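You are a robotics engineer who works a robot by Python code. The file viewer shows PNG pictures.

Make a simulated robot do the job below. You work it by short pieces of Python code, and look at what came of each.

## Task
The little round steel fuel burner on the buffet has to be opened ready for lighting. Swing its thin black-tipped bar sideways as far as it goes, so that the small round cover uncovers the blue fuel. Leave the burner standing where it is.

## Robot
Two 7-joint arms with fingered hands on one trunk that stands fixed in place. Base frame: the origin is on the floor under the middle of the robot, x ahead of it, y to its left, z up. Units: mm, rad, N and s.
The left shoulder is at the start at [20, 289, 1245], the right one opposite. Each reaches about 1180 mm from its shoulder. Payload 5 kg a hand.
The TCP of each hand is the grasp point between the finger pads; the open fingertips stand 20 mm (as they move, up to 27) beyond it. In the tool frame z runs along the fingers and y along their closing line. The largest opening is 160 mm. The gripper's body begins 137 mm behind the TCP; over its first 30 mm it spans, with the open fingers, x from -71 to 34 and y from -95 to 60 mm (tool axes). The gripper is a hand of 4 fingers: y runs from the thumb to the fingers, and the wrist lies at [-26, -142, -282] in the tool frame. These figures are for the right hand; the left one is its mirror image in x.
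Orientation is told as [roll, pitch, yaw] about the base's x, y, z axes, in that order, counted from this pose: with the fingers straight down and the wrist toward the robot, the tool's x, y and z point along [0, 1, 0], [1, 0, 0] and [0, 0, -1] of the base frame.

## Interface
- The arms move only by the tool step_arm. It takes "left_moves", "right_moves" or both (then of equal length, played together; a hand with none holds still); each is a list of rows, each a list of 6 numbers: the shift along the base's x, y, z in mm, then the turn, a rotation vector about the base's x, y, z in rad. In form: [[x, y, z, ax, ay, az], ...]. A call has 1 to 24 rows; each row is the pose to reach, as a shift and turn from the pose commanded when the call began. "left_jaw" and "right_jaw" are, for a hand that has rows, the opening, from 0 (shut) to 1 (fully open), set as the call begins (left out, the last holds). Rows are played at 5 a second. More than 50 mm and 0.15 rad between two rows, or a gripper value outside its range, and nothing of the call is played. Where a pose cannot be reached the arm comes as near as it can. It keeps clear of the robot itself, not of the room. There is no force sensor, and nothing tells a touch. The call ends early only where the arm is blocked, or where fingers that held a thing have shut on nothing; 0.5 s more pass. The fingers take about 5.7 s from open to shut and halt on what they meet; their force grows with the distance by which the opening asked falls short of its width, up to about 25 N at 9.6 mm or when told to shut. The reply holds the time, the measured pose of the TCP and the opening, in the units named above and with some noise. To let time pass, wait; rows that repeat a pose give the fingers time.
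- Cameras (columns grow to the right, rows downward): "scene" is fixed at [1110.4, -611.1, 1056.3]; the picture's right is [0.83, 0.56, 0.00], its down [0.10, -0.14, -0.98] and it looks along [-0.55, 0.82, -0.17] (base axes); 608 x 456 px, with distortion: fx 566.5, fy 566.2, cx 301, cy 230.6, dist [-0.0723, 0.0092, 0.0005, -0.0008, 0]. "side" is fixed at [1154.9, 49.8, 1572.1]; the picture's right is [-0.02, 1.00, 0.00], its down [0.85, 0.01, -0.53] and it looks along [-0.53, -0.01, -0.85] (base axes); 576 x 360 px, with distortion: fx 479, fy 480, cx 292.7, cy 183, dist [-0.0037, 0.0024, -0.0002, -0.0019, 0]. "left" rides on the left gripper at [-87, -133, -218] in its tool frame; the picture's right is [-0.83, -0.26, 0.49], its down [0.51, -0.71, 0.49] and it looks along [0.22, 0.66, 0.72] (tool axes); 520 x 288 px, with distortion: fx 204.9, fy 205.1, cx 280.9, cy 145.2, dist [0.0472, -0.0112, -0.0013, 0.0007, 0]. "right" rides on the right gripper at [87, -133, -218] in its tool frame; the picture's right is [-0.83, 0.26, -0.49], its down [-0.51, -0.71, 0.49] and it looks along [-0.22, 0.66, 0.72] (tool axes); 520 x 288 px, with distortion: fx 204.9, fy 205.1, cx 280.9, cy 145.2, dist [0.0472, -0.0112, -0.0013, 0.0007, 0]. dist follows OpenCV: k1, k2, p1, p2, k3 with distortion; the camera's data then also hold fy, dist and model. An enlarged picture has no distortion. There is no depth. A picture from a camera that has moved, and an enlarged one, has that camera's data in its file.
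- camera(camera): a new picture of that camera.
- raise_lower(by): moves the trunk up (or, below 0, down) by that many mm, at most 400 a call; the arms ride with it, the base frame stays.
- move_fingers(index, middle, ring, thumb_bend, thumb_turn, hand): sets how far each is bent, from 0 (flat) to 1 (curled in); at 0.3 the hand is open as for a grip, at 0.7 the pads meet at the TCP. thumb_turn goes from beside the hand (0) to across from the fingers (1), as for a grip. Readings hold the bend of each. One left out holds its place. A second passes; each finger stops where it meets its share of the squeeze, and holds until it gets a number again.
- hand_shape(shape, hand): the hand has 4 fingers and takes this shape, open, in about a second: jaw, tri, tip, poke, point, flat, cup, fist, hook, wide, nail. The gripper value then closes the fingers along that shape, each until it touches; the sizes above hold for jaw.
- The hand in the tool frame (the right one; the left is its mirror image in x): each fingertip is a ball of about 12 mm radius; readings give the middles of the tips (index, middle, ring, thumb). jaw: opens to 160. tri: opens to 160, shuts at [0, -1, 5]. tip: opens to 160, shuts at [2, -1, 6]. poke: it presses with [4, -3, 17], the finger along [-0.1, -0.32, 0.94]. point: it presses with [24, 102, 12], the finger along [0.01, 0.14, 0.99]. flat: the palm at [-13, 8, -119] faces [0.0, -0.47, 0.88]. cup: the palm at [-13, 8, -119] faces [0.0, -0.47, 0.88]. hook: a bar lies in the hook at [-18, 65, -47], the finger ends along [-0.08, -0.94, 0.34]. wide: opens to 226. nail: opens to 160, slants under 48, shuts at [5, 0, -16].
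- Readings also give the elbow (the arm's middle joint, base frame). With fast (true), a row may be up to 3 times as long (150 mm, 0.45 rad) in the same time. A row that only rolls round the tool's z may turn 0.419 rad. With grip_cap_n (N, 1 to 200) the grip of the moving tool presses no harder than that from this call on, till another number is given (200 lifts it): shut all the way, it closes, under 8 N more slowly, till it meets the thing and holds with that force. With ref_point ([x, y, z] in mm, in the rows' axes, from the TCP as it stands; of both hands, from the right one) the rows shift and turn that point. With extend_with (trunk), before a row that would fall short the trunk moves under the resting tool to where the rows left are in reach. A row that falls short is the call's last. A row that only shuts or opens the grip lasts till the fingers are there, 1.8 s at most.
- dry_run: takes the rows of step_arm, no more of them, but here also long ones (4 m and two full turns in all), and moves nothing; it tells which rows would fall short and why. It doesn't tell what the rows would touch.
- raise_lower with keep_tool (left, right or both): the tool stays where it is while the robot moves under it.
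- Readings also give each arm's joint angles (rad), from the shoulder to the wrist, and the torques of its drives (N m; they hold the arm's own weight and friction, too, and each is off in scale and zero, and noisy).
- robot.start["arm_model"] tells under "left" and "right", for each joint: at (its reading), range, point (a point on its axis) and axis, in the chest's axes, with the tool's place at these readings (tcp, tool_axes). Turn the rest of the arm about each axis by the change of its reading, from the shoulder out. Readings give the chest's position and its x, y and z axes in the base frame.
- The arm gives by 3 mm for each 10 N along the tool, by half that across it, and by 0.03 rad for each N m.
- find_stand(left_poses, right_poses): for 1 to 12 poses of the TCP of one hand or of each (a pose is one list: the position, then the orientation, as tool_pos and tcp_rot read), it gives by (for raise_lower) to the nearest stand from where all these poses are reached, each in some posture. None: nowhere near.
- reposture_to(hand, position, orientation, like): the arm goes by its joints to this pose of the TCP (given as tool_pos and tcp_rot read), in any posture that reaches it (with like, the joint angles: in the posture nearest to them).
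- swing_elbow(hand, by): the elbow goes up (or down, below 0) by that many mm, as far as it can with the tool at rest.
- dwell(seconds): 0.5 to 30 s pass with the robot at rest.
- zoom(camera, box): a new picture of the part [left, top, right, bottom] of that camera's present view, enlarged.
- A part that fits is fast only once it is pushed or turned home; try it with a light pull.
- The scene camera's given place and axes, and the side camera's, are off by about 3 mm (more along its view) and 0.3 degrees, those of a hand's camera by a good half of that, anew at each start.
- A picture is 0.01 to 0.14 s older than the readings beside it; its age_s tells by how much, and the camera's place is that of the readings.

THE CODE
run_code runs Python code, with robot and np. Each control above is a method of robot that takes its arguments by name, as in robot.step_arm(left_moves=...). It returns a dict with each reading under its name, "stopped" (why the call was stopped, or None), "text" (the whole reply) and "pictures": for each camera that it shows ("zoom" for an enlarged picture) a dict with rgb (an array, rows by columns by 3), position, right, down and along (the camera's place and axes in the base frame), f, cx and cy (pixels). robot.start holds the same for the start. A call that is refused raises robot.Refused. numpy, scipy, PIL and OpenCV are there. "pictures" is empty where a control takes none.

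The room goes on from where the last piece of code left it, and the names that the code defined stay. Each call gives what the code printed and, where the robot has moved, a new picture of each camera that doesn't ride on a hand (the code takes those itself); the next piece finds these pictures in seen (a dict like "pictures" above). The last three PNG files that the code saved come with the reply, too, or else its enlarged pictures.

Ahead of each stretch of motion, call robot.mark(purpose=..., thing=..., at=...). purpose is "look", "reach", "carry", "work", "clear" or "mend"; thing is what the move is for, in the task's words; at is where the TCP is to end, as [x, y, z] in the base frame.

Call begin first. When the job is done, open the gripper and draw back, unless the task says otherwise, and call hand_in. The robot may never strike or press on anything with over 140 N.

Request:
begin()

```text
The code runs in /workdir/runs/start0.
time: 0.0
left_tool_pos: [684.8, 347.9, 1004.4]
left_tcp_rot: [0.0, 0.002, 0.0]
left_opening: 159.6
left_shape: jaw
left_bend: [0.3, 0.3, 0.3, 0.3, 0.97]
left_fingertips: [[-11.2, 90.7, 4.6], [18.8, 91.7, 5.6], [47.1, 92.3, -0.2], [-0.2, -93.2, 3.5]]
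left_joint angles: [2.625, 0.178, -0.072, 2.005, 0.068, 0.04, -0.26]
left_joint torques: [53.4, -5.51, 2.86, -23.33, -0.15, 3.5, 0.38]
left_elbow: [265.6, 370.9, 1609.1]
right_tool_pos: [722.3, -272.6, 961.8]
right_tcp_rot: [0.001, 0.0, -0.002]
right_opening: 159.6
right_shape: jaw
right_bend: [0.3, 0.3, 0.3, 0.3, 0.97]
right_fingertips: [[11.4, 90.8, 4.5], [-19.3, 92.3, 5.9], [-47.4, 93.7, -0.9], [0.9, -93.2, 3.0]]
right_joint angles: [2.487, 0.017, -0.012, 1.92, -0.089, 0.086, 0.068]
right_joint torques: [43.52, 2.18, 0.49, -16.41, 0.29, 3.73, -0.25]
right_elbow: [321.2, -294.7, 1578.0]
trunk travel left (down, up): [-247.0, 443.0]
chest position: [9.6, -0.4, 1244.1]
chest axes: [[1.0, 0.0002, -0.0076], [-0.0002, 1.0, -0.0006], [0.0076, 0.0006, 1.0]]
at 0 s; pictures: scene, side
```

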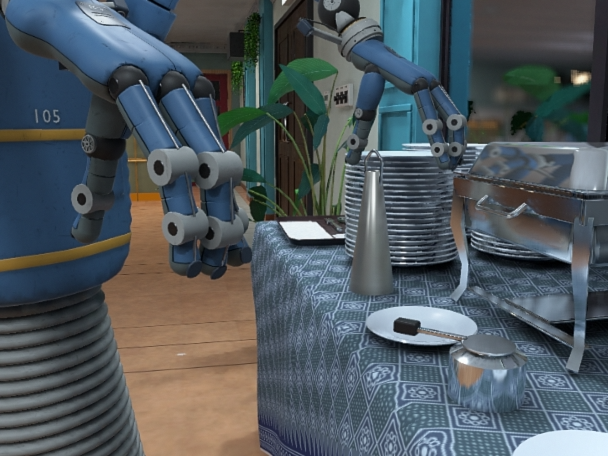

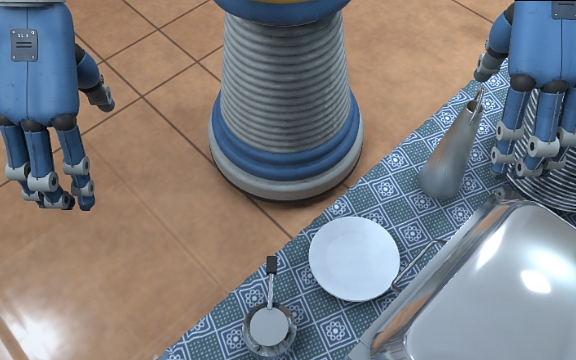

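```python
from PIL import Image
def save(p,name):
    Image.fromarray(np.asarray(p['rgb']).astype('uint8')).save(name)
z1=robot.zoom(camera='scene',box=[380,290,550,420])
z2=robot.zoom(camera='side',box=[215,245,330,360])
for z,n in((z1,'a.png'),(z2,'b.png')):
    p=z['pictures']['zoom'];save(p,n)
    print({k:(v if k!='rgb' else v.shape) for k,v in p.items()})
print(robot.start.keys())
print(robot.start['arm_model'])
print({k:(v if k!='rgb' else v.shape) for k,v in robot.start['pictures']['scene'].items()})
```

```text
{'position': array([1110.4, -611.1, 1056.3]), 'right': array([0.8286, 0.5599, 0.    ]), 'down': array([ 0.0971, -0.1437, -0.9848]), 'along': array([-0.5514,  0.816 , -0.1735]), 'f': 1917.5, 'cx': -261.5, 'cy': -201.6, 'age_s': 0.097, 'rgb': (454, 608, 3)}
{'position': array([1154.9,   49.8, 1572.1]), 'right': array([-0.0165,  0.9999,  0.    ]), 'down': array([ 0.8504,  0.014 , -0.526 ]), 'along': array([-0.5259, -0.0087, -0.8505]), 'f': 1494.1, 'cx': 350.6, 'cy': -193.1, 'age_s': 0.054, 'rgb': (358, 576, 3)}
dict_keys(['stopped', 'text', 'time', 'left_tool_pos', 'left_tcp_rot', 'left_opening', 'left_shape', 'left_bend', 'left_fingertips', 'left_joint angles', 'left_joint torques', 'left_elbow', 'right_tool_pos', 'right_tcp_rot', 'right_opening', 'right_shape', 'right_bend', 'right_fingertips', 'right_joint angles', 'right_joint torques', 'right_elbow', 'trunk travel left (down, up)', 'chest position', 'chest axes', 'pictures', 'arm_model'])
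{'left': {'at': [2.6241, 0.17802, -0.07208, 2.00486, 0.06754, 0.03979, -0.25953], 'range': [[-1.15192, 2.96706], [-0.40143, 2.56563], [-2.56563, 2.56563], [0.03491, 2.51327], [-2.86234, 2.86234], [-2.00713, 2.00713], [-3.00197, 3.00197]], 'point': [[10.5, 207.5, 1.1], [10.5, 288.4, 1.2], [75.0, 312.0, 116.4], [255.3, 369.8, 368.1], [359.9, 375.1, 280.5], [523.3, 372.4, 52.3], [557.0, 372.4, 8.8]], 'axis': [[0.0, -1.0, -0.0006], [-0.8728, -0.0003, 0.4881], [-0.4804, -0.1766, -0.8591], [-0.149, 0.9817, -0.1185], [-0.5822, 0.0097, 0.813], [0.2027, -0.9666, 0.1567], [-0.613, -0.0004, 0.7901]], 'slides': [False, False, False, False, False, False, False], 'tcp': [669.7, 346.1, -227.7], 'tool_axes': [[0.0, 1.0, 0.0006], [0.9999, 0.0, 0.014], [0.014, 0.0006, -0.9999]]}, 'right': {'at': [2.48727, 0.01693, -0.01222, 1.92039, -0.08866, 0.0857, 0.06859], 'range': [[-1.15192, 2.96706], [-0.40143, 2.56563], [-2.56563, 2.56563], [0.03491, 2.51327], [-2.86234, 2.86234], [-2.00713, 2.00713], [-3.00197, 3.00197]], 'point': [[10.5, -209.0, 0.9], [10.5, -289.8, 0.9], [91.4, -292.1, 107.9], [307.6, -298.0, 336.8], [408.4, -299.4, 244.8], [560.9, -300.8, 9.1], [594.7, -300.8, -34.3]], 'axis': [[0.0, -1.0, -0.0006], [0.7981, 0.0003, -0.6025], [0.6024, -0.0174, 0.798], [0.02, 0.9998, 0.0067], [0.5434, -0.0052, -0.8395], [0.0544, -0.9977, 0.0414], [0.613, 0.0006, -0.7901]], 'slides': [False, False, False, False, False, False, False], 'tcp': [707.3, -274.2, -270.8], 'tool_axes': [[-0.0002, 1.0, 0.0006], [0.9999, 0.0002, 0.0141], [0.0141, 0.0006, -0.9999]]}}
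{'position': array([1110.4, -611.1, 1056.3]), 'right': array([0.8286, 0.5599, 0.    ]), 'down': array([ 0.0971, -0.1437, -0.9848]), 'along': array([-0.5514,  0.816 , -0.1735]), 'f': 566.5, 'cx': 301.0, 'cy': 230.6, 'fy': 566.2, 'dist': array([-0.0723,  0.0092,  0.0005, -0.0008,  0.    ]), 'model': 'radial', 'age_s': 0.097, 'rgb': (456, 608, 3)}
at 0 s; pictures: a.png, b.png
```

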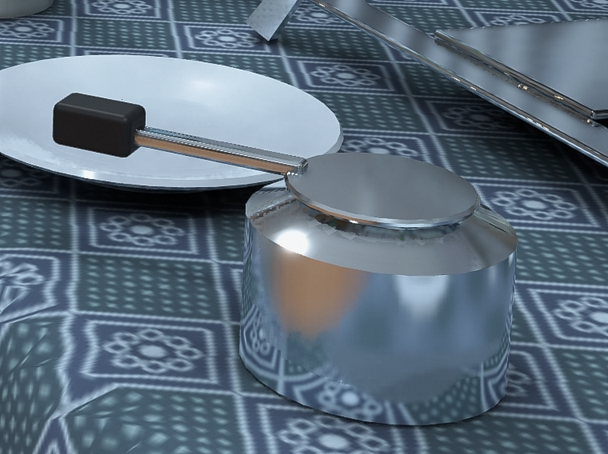

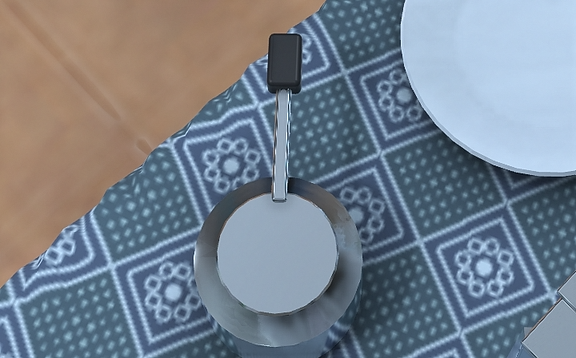

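```python
def ray(p,u,v):
    import cv2
    if 'dist' in p:
        K=np.array([[p['f'],0,p['cx']],[0,p.get('fy',p['f']),p['cy']],[0,0,1]])
        x,y=cv2.undistortPoints(np.array([[[u,v]]],float),K,np.array(p['dist']))[0,0]
    else:
        x=(u-p['cx'])/p['f'];y=(v-p['cy'])/p['f']
    d=p['right']*x+p['down']*y+p['along']
    return np.array(p['position']),d/np.linalg.norm(d)
def tri(*obs):
    A=np.zeros((3,3));b=np.zeros(3);R=[]
    for p,u,v in obs:
        o,d=ray(p,u,v);M=np.eye(3)-np.outer(d,d);A+=M;b+=M@o;R.append((o,M))
    X=np.linalg.solve(A,b)
    return X.round(1),[round(float(np.linalg.norm(M@(X-o))),1) for o,M in R]
def atz(p,u,v,z):
    o,d=ray(p,u,v);return (o+d*(z-o[2])/d[2]).round(1)
def proj(p,X):
    import cv2
    X=np.atleast_2d(np.array(X,float))-p['position']
    c=np.stack([X@p['right'],X@p['down'],X@p['along']],1)
    K=np.array([[p['f'],0,p['cx']],[0,p.get('fy',p['f']),p['cy']],[0,0,1]])
    return cv2.projectPoints(c,np.zeros(3),np.zeros(3),K,np.array(p.get('dist',np.zeros(5))))[0][:,0]
A=z1['pictures']['zoom'];B=z2['pictures']['zoom']
print('cover c',tri((A,383,187),(B,277,253)))
print('bar end',tri((A,303,161),(B,279,199)))
print('tip top',tri((A,99,103),(B,285,58)))
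z3=robot.zoom(camera='scene',box=[440,320,535,390]);save(z3['pictures']['zoom'],'a.png')
z4=robot.zoom(camera='side',box=[230,290,326,360]);save(z4['pictures']['zoom'],'b.png')
r=robot.camera(camera='right');l=robot.camera(camera='left')
im=np.vstack([r['pictures']['right']['rgb'],l['pictures']['left']['rgb']]);Image.fromarray(im).resize((1040,1152)).save('c.png')
```

```text
cover c (array([950.7,   9.4, 818.6]), [1.4, 1.4])
bar end (array([924. ,   9.3, 821.9]), [1.7, 1.7])
tip top (array([849.8,   9.4, 827.8]), [2.0, 2.0])
at 0 s; pictures: a.png, b.png, c.png
```

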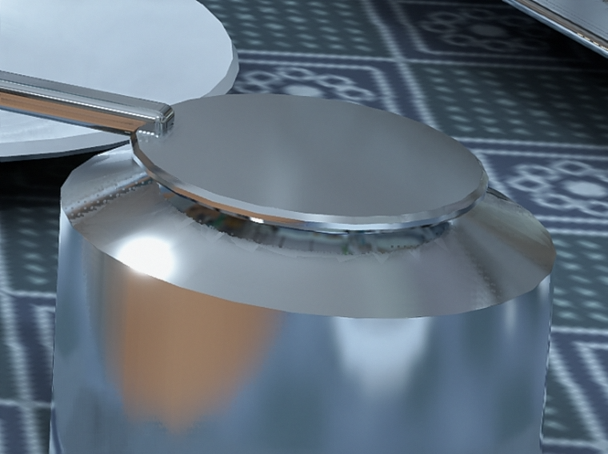

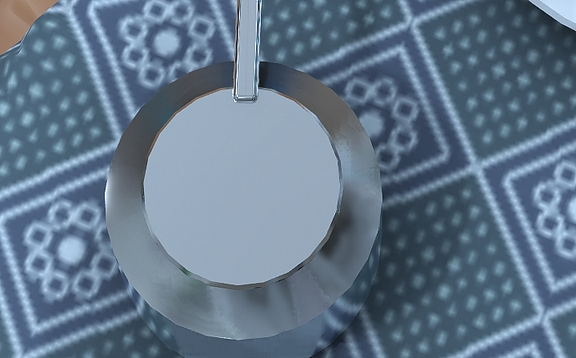

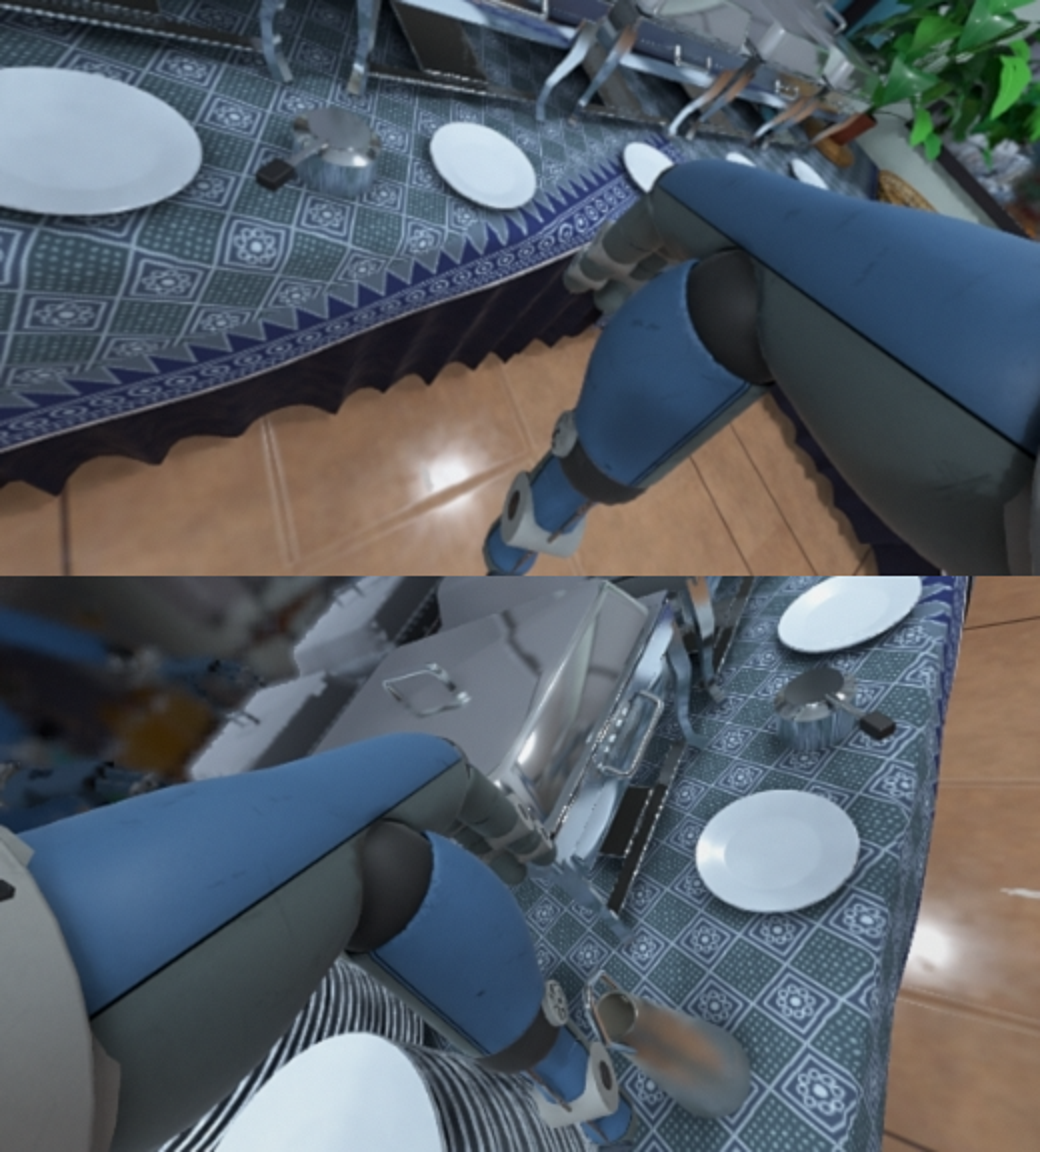

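```python
z5=robot.zoom(camera='right',box=[115,45,205,105]);save(z5['pictures']['zoom'],'a.png')
z6=robot.zoom(camera='left',box=[372,38,462,98]);save(z6['pictures']['zoom'],'b.png')
z7=robot.zoom(camera='scene',box=[390,305,490,380]);
Image.fromarray(z7['pictures']['zoom']['rgb']).resize((1216,908),Image.LANCZOS).save('c.png')
for n in 'ab':
    im=Image.open(n+'.png');im.resize((im.width*2,im.height*2),Image.LANCZOS).save(n+'.png')
```

```text
at 0 s; pictures: c.png, a.png, b.png
```

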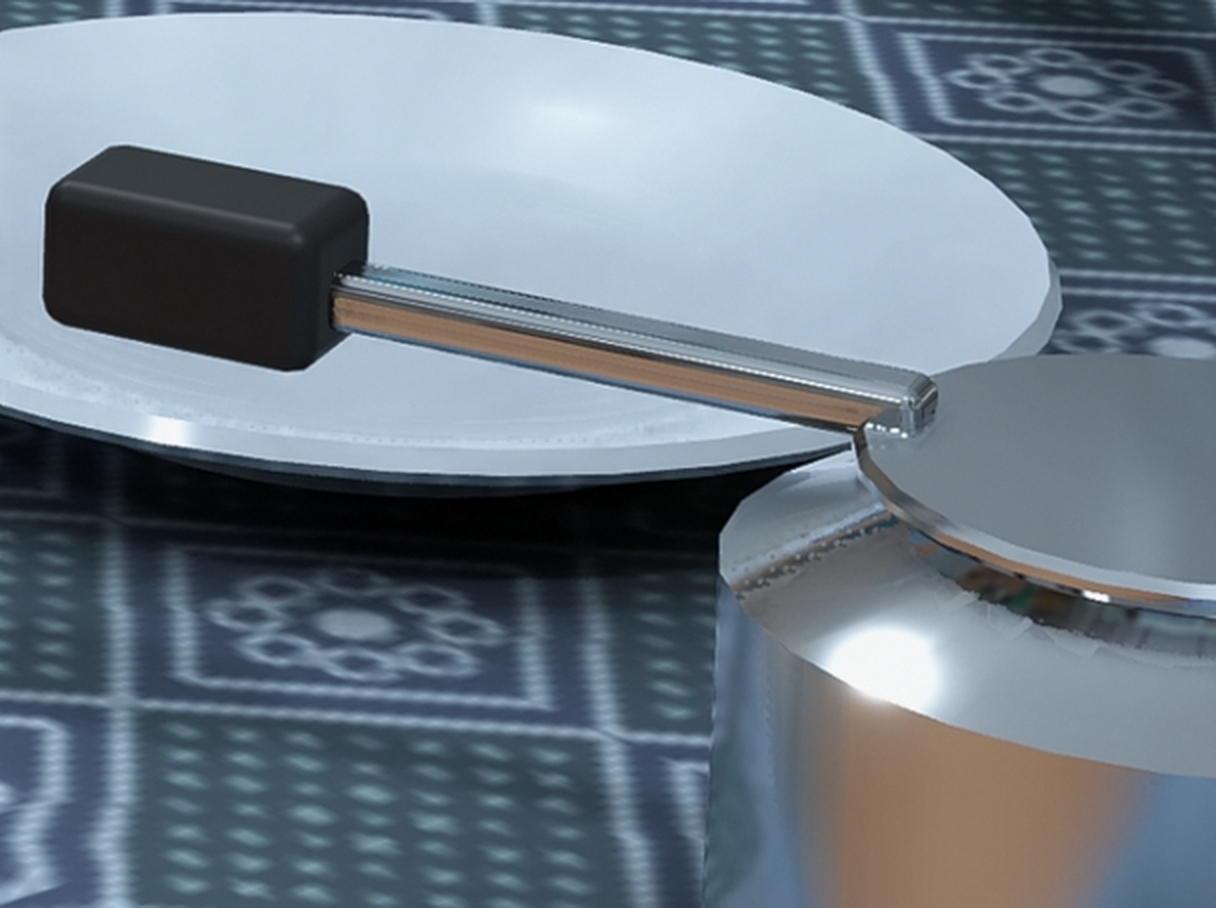

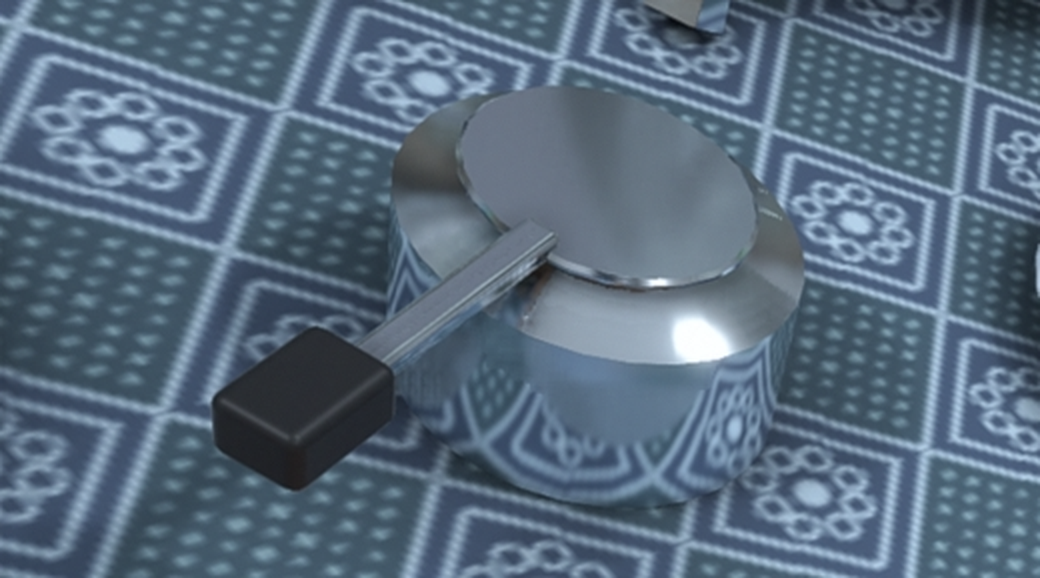

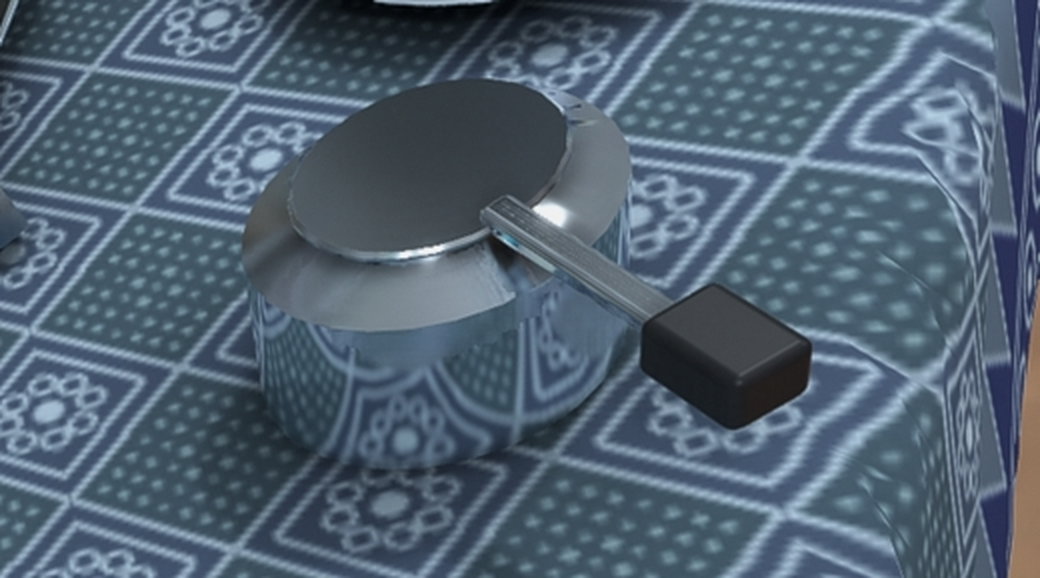

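```python
C=z5['pictures']['zoom'];D=z6['pictures']['zoom'];E=z7['pictures']['zoom'];A2=z3['pictures']['zoom'];B2=z4['pictures']['zoom']
print('tip top',tri((A,99,103),(B,285,58),(C,152.3,191.3),(D,362.8,166.3)))
print('tip top hand cams',tri((C,152.3,191.3),(D,362.8,166.3)))
print('bar end',tri((A,303,161),(B,279,199),(C,271.5,113.5),(D,246.5,101.5)))
print('cover c',tri((A,383,187),(B,277,253),(C,303,90),(D,216,82)))
for n,p,pts in (('C',C,[(213,400),(316,326),(393,370),(296,441)]),('D',D,[(642,325),(714,283),(812,343),(738,384)])):
    print(n,[atz(p,u/2,v/2,827) for u,v in pts])
print([atz(B,u,v,827) for u,v in [(269,34),(302,34),(300,84),(267,84)]])
print('cover edge',[atz(B2,u,v,818) for u,v in [(144,187),(341,187),(243,286)]])
print('body edge',[atz(B2,u,v,806) for u,v in [(106,200),(382,200),(243,340),(243,61)]])
import cv2
def circ(c,r,z): 
    t=np.linspace(0,2*np.pi,90);return np.stack([c[0]+r*np.cos(t),c[1]+r*np.sin(t),z+0*t],1)
def overlay(p,curves,s=2):
    im=cv2.resize(np.ascontiguousarray(p['rgb']),None,fx=s,fy=s,interpolation=cv2.INTER_CUBIC)
    for cu in curves:
        q=(proj(p,cu)+.5)*s-.5
        cv2.polylines(im,[np.round(q*16).astype(np.int32)],False,(255,0,0),1,cv2.LINE_AA,4)
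    return im
Image.fromarray(overlay(A,[circ((950.7,9.4),30.5,818.6),circ((950.7,9.4),43,806),circ((950.7,9.4),43,760)])).save('a.png')
S=robot.start['pictures']['scene'];T=robot.start['pictures']['side'];L=l['pictures']['left'];Rr=r['pictures']['right']
print('leg foot',tri((S,573,371),(L,348,371-288+0),(Rr,143,40)))
print('dish handle',tri((T,392,288),(S,509,217)),tri((T,435,240),(S,478,204)))
print('plate',tri((T,354,258),(S,421,324)))
from scipy.spatial.transform import Rotation as Rot
R0=np.array([[0,1,0],[1,0,0],[0,0,-1.]]).T
for yaw,a in((90,35),(80,30),(75,30),(70,25)):
    Rw=Rot.from_euler('y',-a,degrees=True)*Rot.from_euler('z',yaw,degrees=True)
    rv=Rw.as_rotvec();p0=np.array(robot.start['right_tool_pos'])
    rows=[list(np.array(P)-p0)+list(rv) for P in([835,9,880],[850,9,825],[870,-50,825],[920,-80,825],[970,-60,825],[900,80,825])]
    print(yaw,a,(Rw.as_matrix()@R0).round(2).T.tolist(),robot.dry_run(right_moves=rows)['text'])
```

```text
tip top (array([851.2,   9.6, 827.8]), [3.3, 0.7, 2.4, 4.0])
tip top hand cams (array([855.1,   9.8, 823.8]), [2.1, 2.1])
bar end (array([925.2,   9.8, 821.6]), [2.9, 0.5, 2.6, 4.1])
cover c (array([951.1,   9.8, 818.6]), [1.9, 1.0, 1.7, 2.6])
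C [array([835.8,  14.6, 827. ]), array([863.4,  14.7, 827. ]), array([ 8.636e+02, -7.000e-01,  8.270e+02]), array([ 8.371e+02, -3.000e-01,  8.270e+02])]
D [array([868.8,  19.5, 827. ]), array([868.8,   3.6, 827. ]), array([841.5,   3.3, 827. ]), array([841.9,  18.6, 827. ])]
[array([8.38e+02, 8.00e-01, 8.27e+02]), array([837.7,  18.5, 827. ]), array([866. ,  18.4, 827. ]), array([866.3,   1. , 827. ])]
cover edge [array([952.9, -20.3, 818. ]), array([951.9,  39.9, 818. ]), array([981.7,  11.2, 818. ])]
body edge [array([953.8, -32.9, 806. ]), array([952.4,  52.5, 806. ]), array([994.7,  11.2, 806. ]), array([909.3,   7.6, 806. ])]
leg foot (array([1032.2,  128.3,  761. ]), [6.0, 10.1, 6.5])
dish handle (array([925.2, 181.6, 939.6]), [4.8, 4.8]) (array([858.4, 248.7, 946.5]), [2.0, 2.0])
plate (array([812.8, 153.4, 772.9]), [3.4, 3.4])
90 35 [[-0.82, 0.0, -0.57], [0.0, 1.0, 0.0], [0.57, -0.0, -0.82]] every row is in reach
right fingertips at the last pose, as now bent (base frame): [[892.0, 170.0, 816.0], [917.0, 171.0, 832.0], [938.0, 172.0, 854.0], [900.0, -14.0, 824.0]]
80 30 [[-0.85, 0.17, -0.49], [0.15, 0.98, 0.09], [0.5, 0.0, -0.87]] every row is in reach
right fingertips at the last pose, as now bent (base frame): [[905.0, 170.0, 825.0], [932.0, 166.0, 839.0], [953.0, 162.0, 858.0], [886.0, -13.0, 816.0]]
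75 30 [[-0.84, 0.26, -0.48], [0.22, 0.97, 0.13], [0.5, 0.0, -0.87]] every row is in reach
right fingertips at the last pose, as now bent (base frame): [[912.0, 170.0, 829.0], [938.0, 163.0, 842.0], [959.0, 156.0, 862.0], [879.0, -11.0, 812.0]]
70 25 [[-0.85, 0.34, -0.4], [0.31, 0.94, 0.14], [0.42, -0.0, -0.91]] every row is in reach
right fingertips at the last pose, as now bent (base frame): [[919.0, 168.0, 831.0], [946.0, 159.0, 842.0], [968.0, 150.0, 859.0], [871.0, -8.0, 810.0]]
at 0 s; pictures: scene, side, a.png
```

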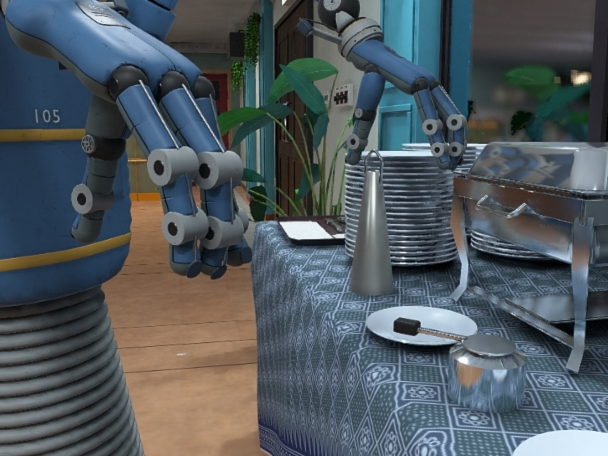

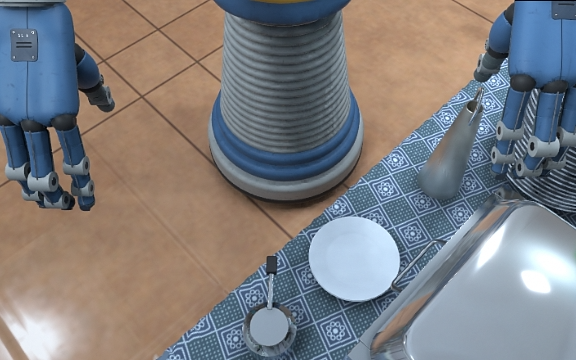

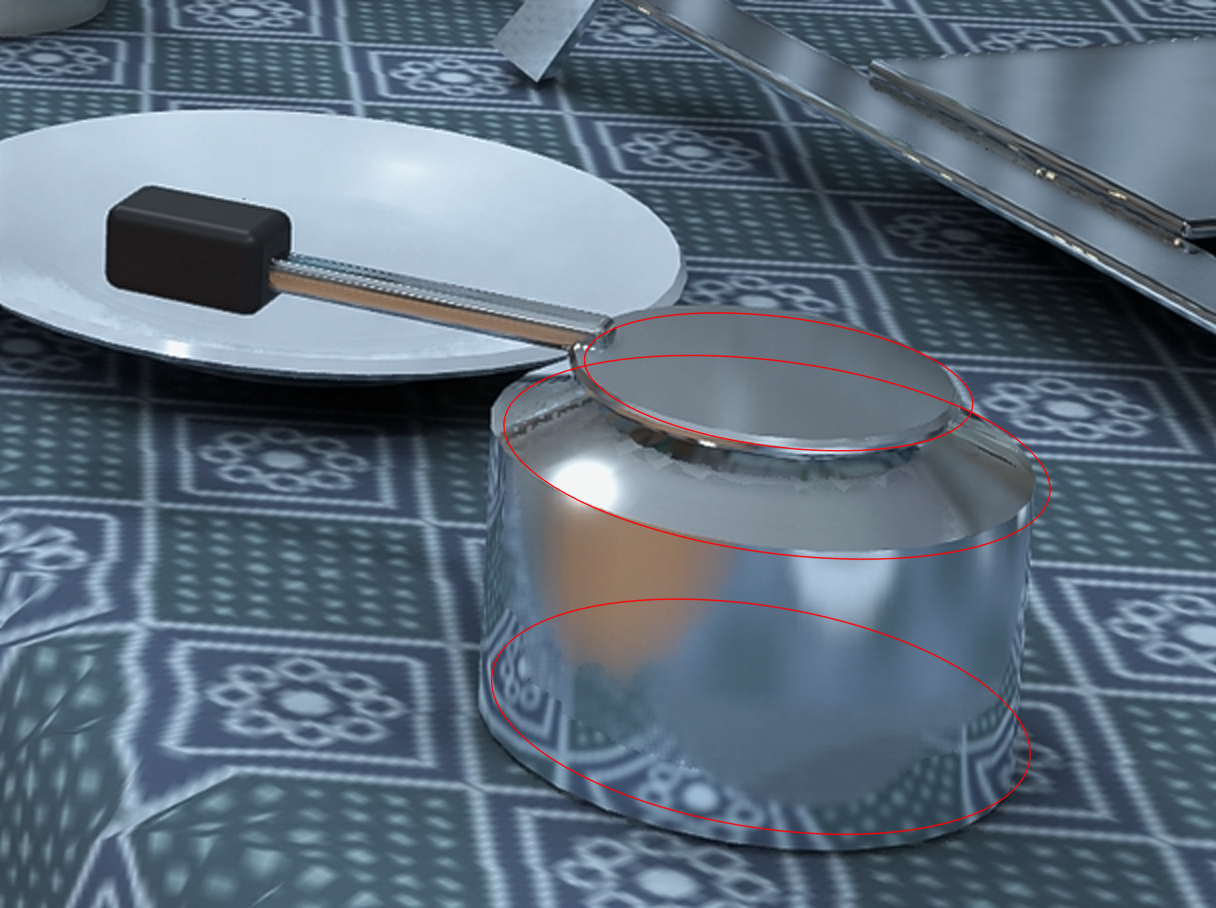

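```python
SB=[200,240,340,360];CB=[380,290,570,432]
ref_side=robot.zoom(camera='side',box=SB)['pictures']['zoom'];ref_scene=robot.zoom(camera='scene',box=CB)['pictures']['zoom']
def show(res):
    for k in('stopped','time','right_tool_pos','right_tcp_rot','right_opening','right_bend','right_fingertips','right_joint angles','right_joint torques','right_elbow'):print(k,res[k])
def Rof(res): return Rot.from_euler('xyz',res['right_tcp_rot'])
def tips(res): return (np.array(res['right_tool_pos'])+np.array(res['right_fingertips'])@(Rof(res).as_matrix()@R0).T).round(1)
robot.mark(purpose='reach',thing="the burner's black-tipped bar",at=[848,10,826])
res=robot.hand_shape(shape='tip',hand='right');show(res)
cmdP=np.array(robot.start['right_tool_pos'],float);cmdR=Rot.identity()
def go(poses,**kw):
    global cmdP,cmdR
    rows=[[float(x) for x in list(np.array(P)-cmdP)+list((R*cmdR.inv()).as_rotvec())] for P,R in poses]
    res=robot.step_arm(right_moves=rows,**kw)
    cmdP=np.array(poses[-1][0],float);cmdR=poses[-1][1]
    show(res);print('tips',tips(res).tolist());return res
Rg=Rot.from_euler('y',-30,degrees=True)*Rot.from_euler('z',88,degrees=True)
P0=cmdP.copy();P3=np.array([832,10,866.]);P1=P0+[10,110,0];P2=np.array([800,10,935.])
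poses=[]
N=22
for i in range(1,N+1):
    t=i/N;s=t*t*(3-2*t)
    P=(1-s)**3*P0+3*s*(1-s)**2*P1+3*s*s*(1-s)*P2+s**3*P3
    poses.append((P,Rot.from_rotvec(Rg.as_rotvec()*s)))
res=go(poses,right_jaw=0.22)
def look():
    a=robot.zoom(camera='side',box=SB)['pictures']['zoom'];b=robot.zoom(camera='scene',box=CB)['pictures']['zoom']
    c=robot.camera(camera='right')['pictures']['right']
    for p,n in((a,'a'),(b,'b'),(c,'c')):Image.fromarray(overlay(p,[])).save(n+'.png')
    return a,b,c
a,b,c=look()
```

```text
stopped None
time 0.9
right_tool_pos [721.3, -273.3, 961.0]
right_tcp_rot [-0.001, 0.0, -0.004]
right_opening 159.9
right_bend [0.3, 0.9, 0.94, 0.3, 0.97]
right_fingertips [[1.2, 92.0, 4.2], [-15.8, -5.5, -66.9], [-45.4, -10.7, -84.5], [0.9, -93.2, 3.0]]
right_joint angles [2.489, 0.014, -0.014, 1.922, -0.087, 0.086, 0.07]
right_joint torques [44.02, 1.61, 1.43, -14.5, 0.41, 3.66, -0.24]
right_elbow [323.0, -297.2, 1580.7]
stopped None
time 6.6
right_tool_pos [830.9, 7.9, 868.1]
right_tcp_rot [-0.525, -0.018, 1.54]
right_opening 34.6
right_bend [0.61, 0.93, 0.95, 0.62, 1.0]
right_fingertips [[2.5, 29.0, 7.5], [-16.6, -5.0, -73.0], [-43.6, -11.0, -87.0], [0.1, -30.5, 4.4]]
right_joint angles [1.78, 0.33, 0.942, 1.389, -1.093, -0.25, -0.932]
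right_joint torques [53.93, 2.14, 22.15, -5.47, 0.63, 3.72, 0.22]
right_elbow [448.9, -407.4, 1312.2]
tips [[833.4, 37.0, 860.9], [808.5, 2.3, 939.5], [824.6, -4.7, 965.0], [832.1, -22.6, 863.7]]
at 7 s; pictures: scene, side, a.png, b.png, c.png
```

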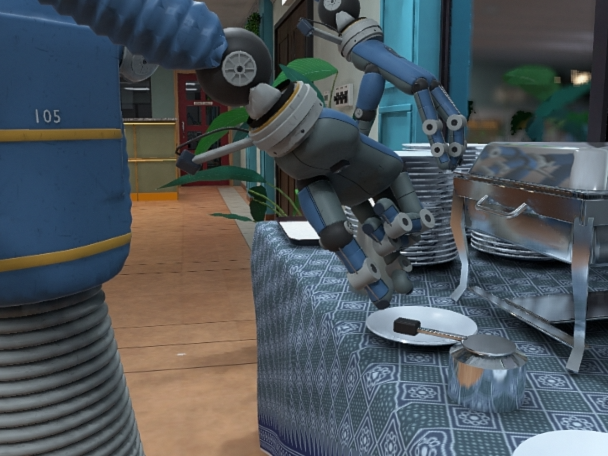

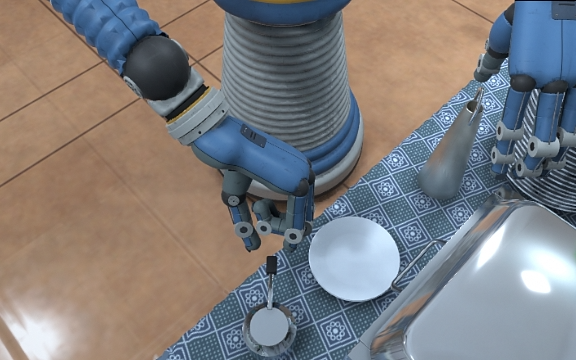

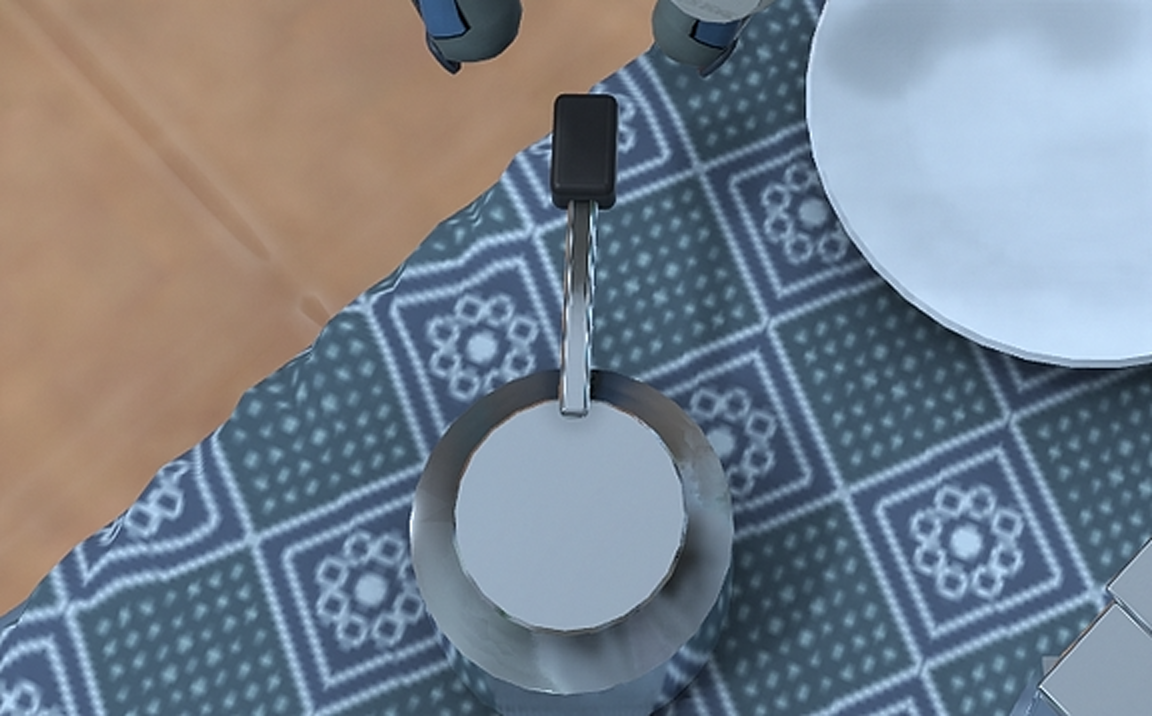

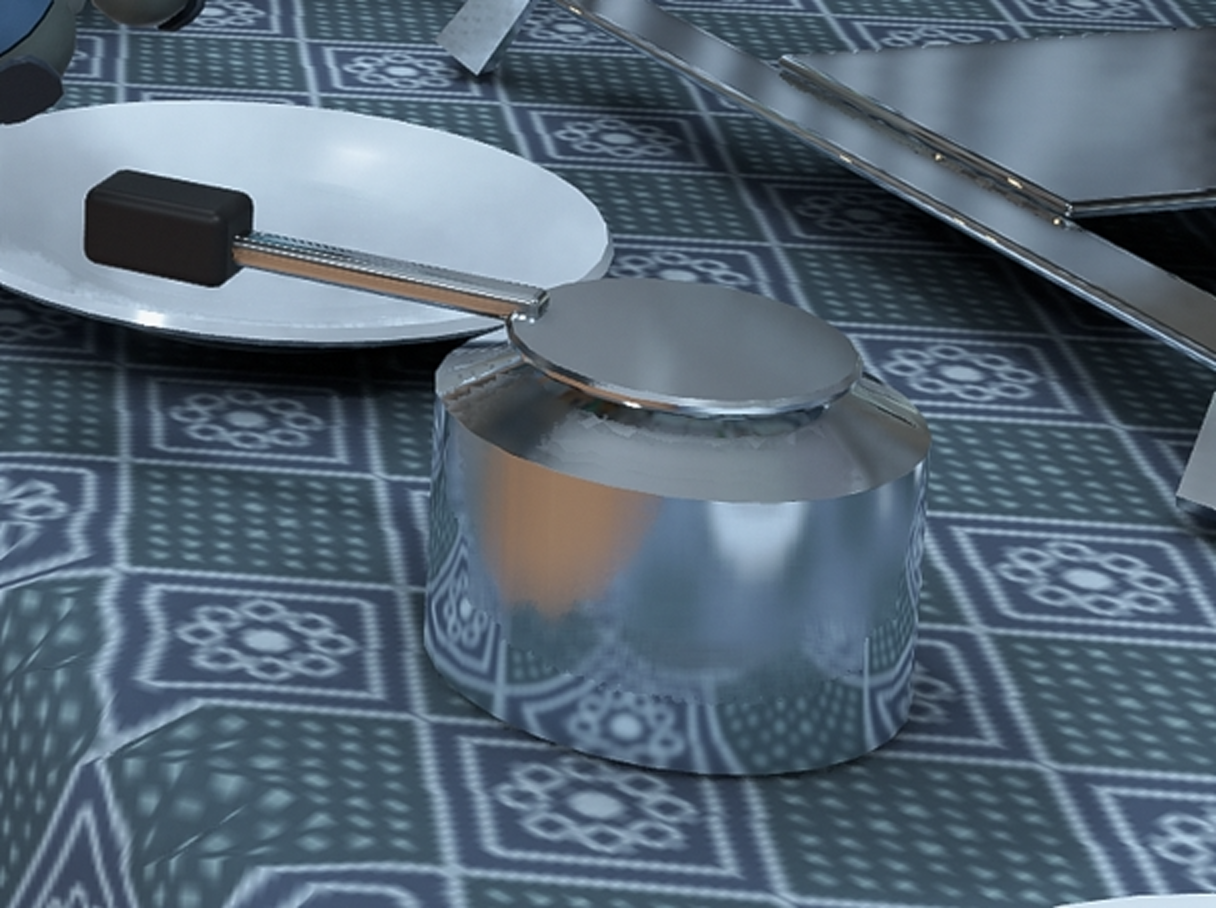

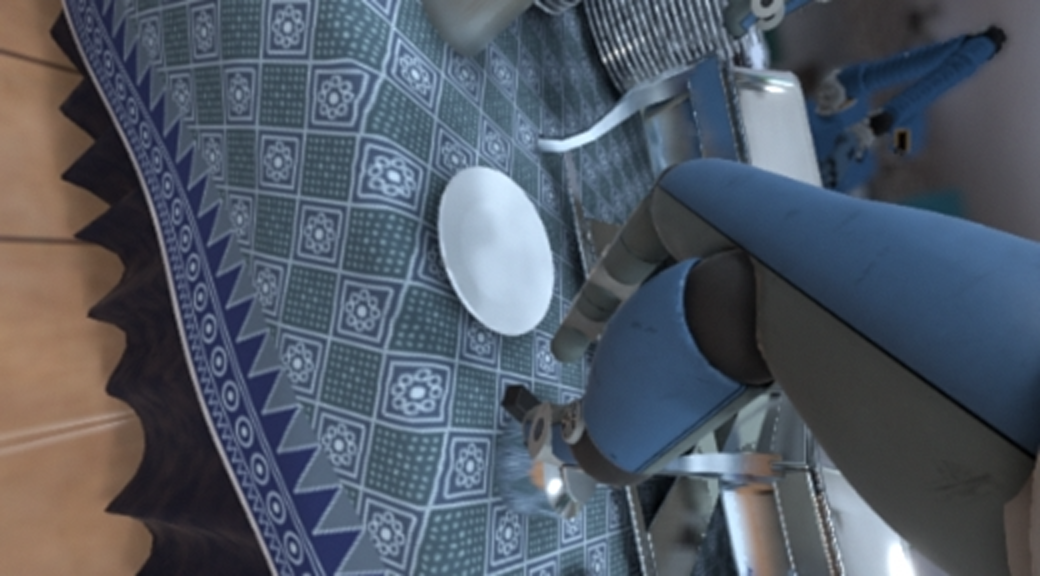

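```python
def ball(p,X,r=12):
    t=np.linspace(0,2*np.pi,40);return X+r*(np.outer(np.cos(t),p['right'])+np.outer(np.sin(t),p['down']))
a=robot.zoom(camera='side',box=[215,205,335,285])['pictures']['zoom'];b=robot.zoom(camera='scene',box=[335,255,445,340])['pictures']['zoom']
tp=tips(res)
for p,n in((a,'a'),(b,'b')):Image.fromarray(overlay(p,[ball(p,tp[0]),ball(p,tp[3])])).save(n+'.png')
```

```text
at 7 s; pictures: a.png, b.png
```

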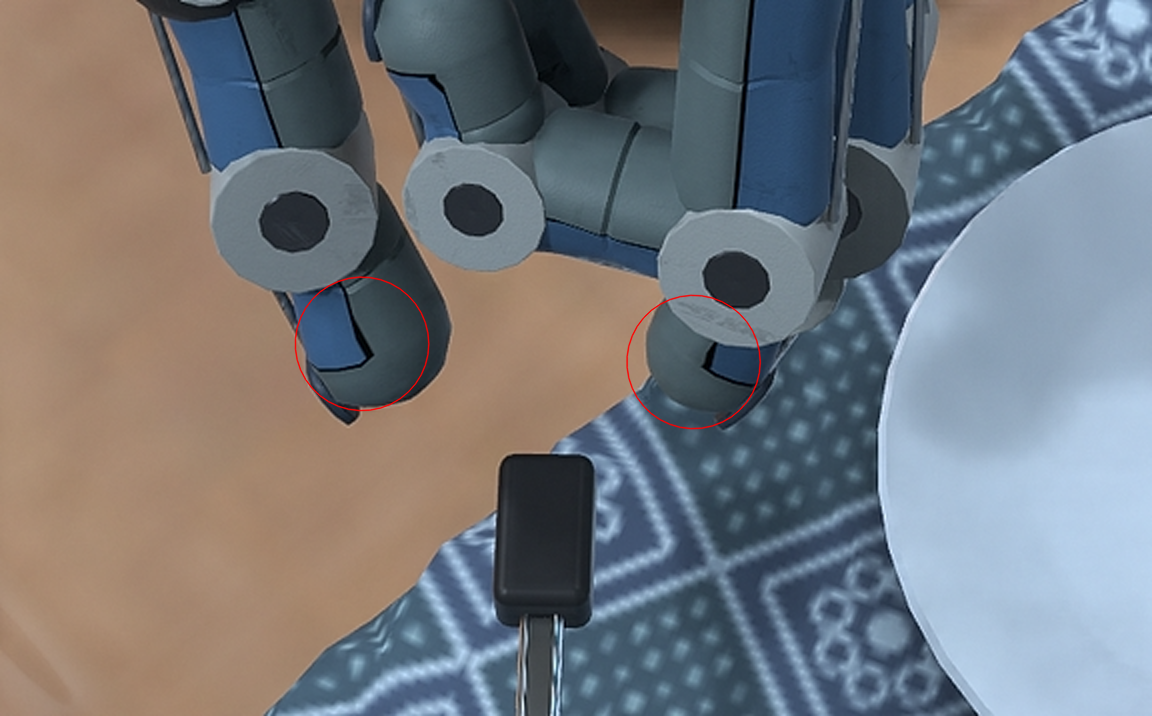

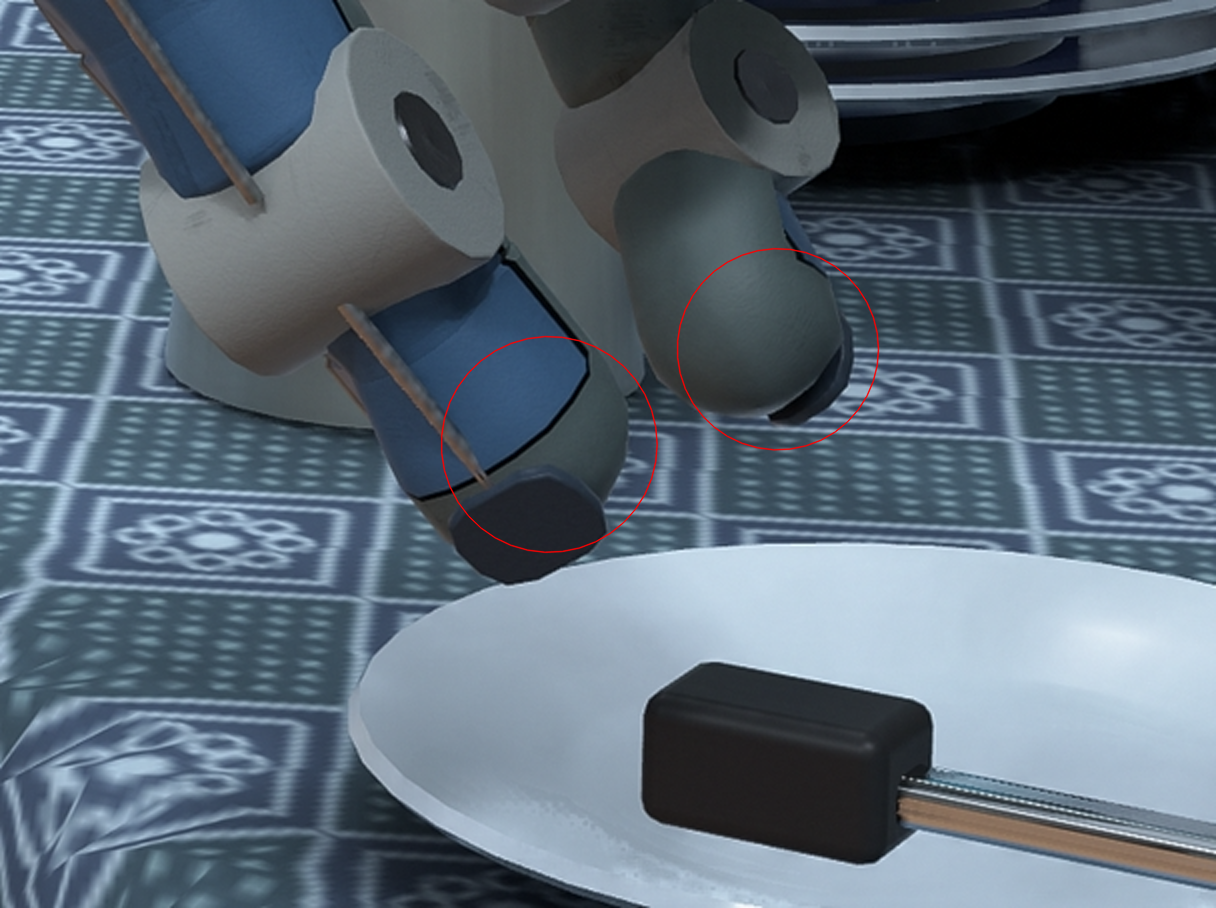

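```python
P0=cmdP.copy();P1=np.array([852,10,822.])
robot.mark(purpose='reach',thing="the burner's black-tipped bar",at=P1.tolist())
res=go([(P0+(P1-P0)*s,Rg) for s in(.15,.42,.7,.9,1)])
robot.mark(purpose='work',thing="the burner's black-tipped bar",at=[852,-9,822])
res=go([(P1+[0,-d,0],Rg) for d in(5,9,13,16,19)])
a,b,c=look()
Image.fromarray(overlay(a,[circ((952,9.8),43,806),circ((952,9.8),30,818)])).save('a.png')
```

```text
stopped None
time 8.0
right_tool_pos [849.5, 8.6, 823.0]
right_tcp_rot [-0.52, -0.018, 1.539]
right_opening 34.6
right_bend [0.61, 0.93, 0.95, 0.62, 1.0]
right_fingertips [[2.5, 29.0, 7.5], [-16.6, -5.0, -73.0], [-43.6, -11.0, -87.0], [0.1, -30.5, 4.4]]
right_joint angles [1.663, 0.311, 1.009, 1.274, -1.07, -0.276, -1.044]
right_joint torques [55.48, 4.69, 21.55, -4.25, 0.78, 3.8, 0.15]
right_elbow [452.5, -395.9, 1265.9]
tips [[852.0, 37.7, 815.8], [827.4, 3.0, 894.5], [843.7, -4.0, 920.0], [850.6, -21.9, 818.6]]
stopped None
time 9.4
right_tool_pos [849.7, -9.0, 822.2]
right_tcp_rot [-0.522, -0.018, 1.539]
right_opening 34.6
right_bend [0.61, 0.93, 0.95, 0.62, 1.0]
right_fingertips [[2.5, 29.0, 7.5], [-16.6, -5.0, -73.0], [-43.6, -11.0, -87.0], [0.1, -30.5, 4.4]]
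right_joint angles [1.656, 0.349, 1.025, 1.288, -1.063, -0.286, -1.08]
right_joint torques [54.76, 2.17, 24.25, -6.85, 1.03, 3.57, 0.14]
right_elbow [451.4, -411.1, 1262.7]
tips [[852.2, 20.1, 815.0], [827.5, -14.6, 893.7], [843.7, -21.6, 919.1], [850.8, -39.5, 817.8]]
at 9 s; pictures: scene, side, b.png, c.png, a.png
```

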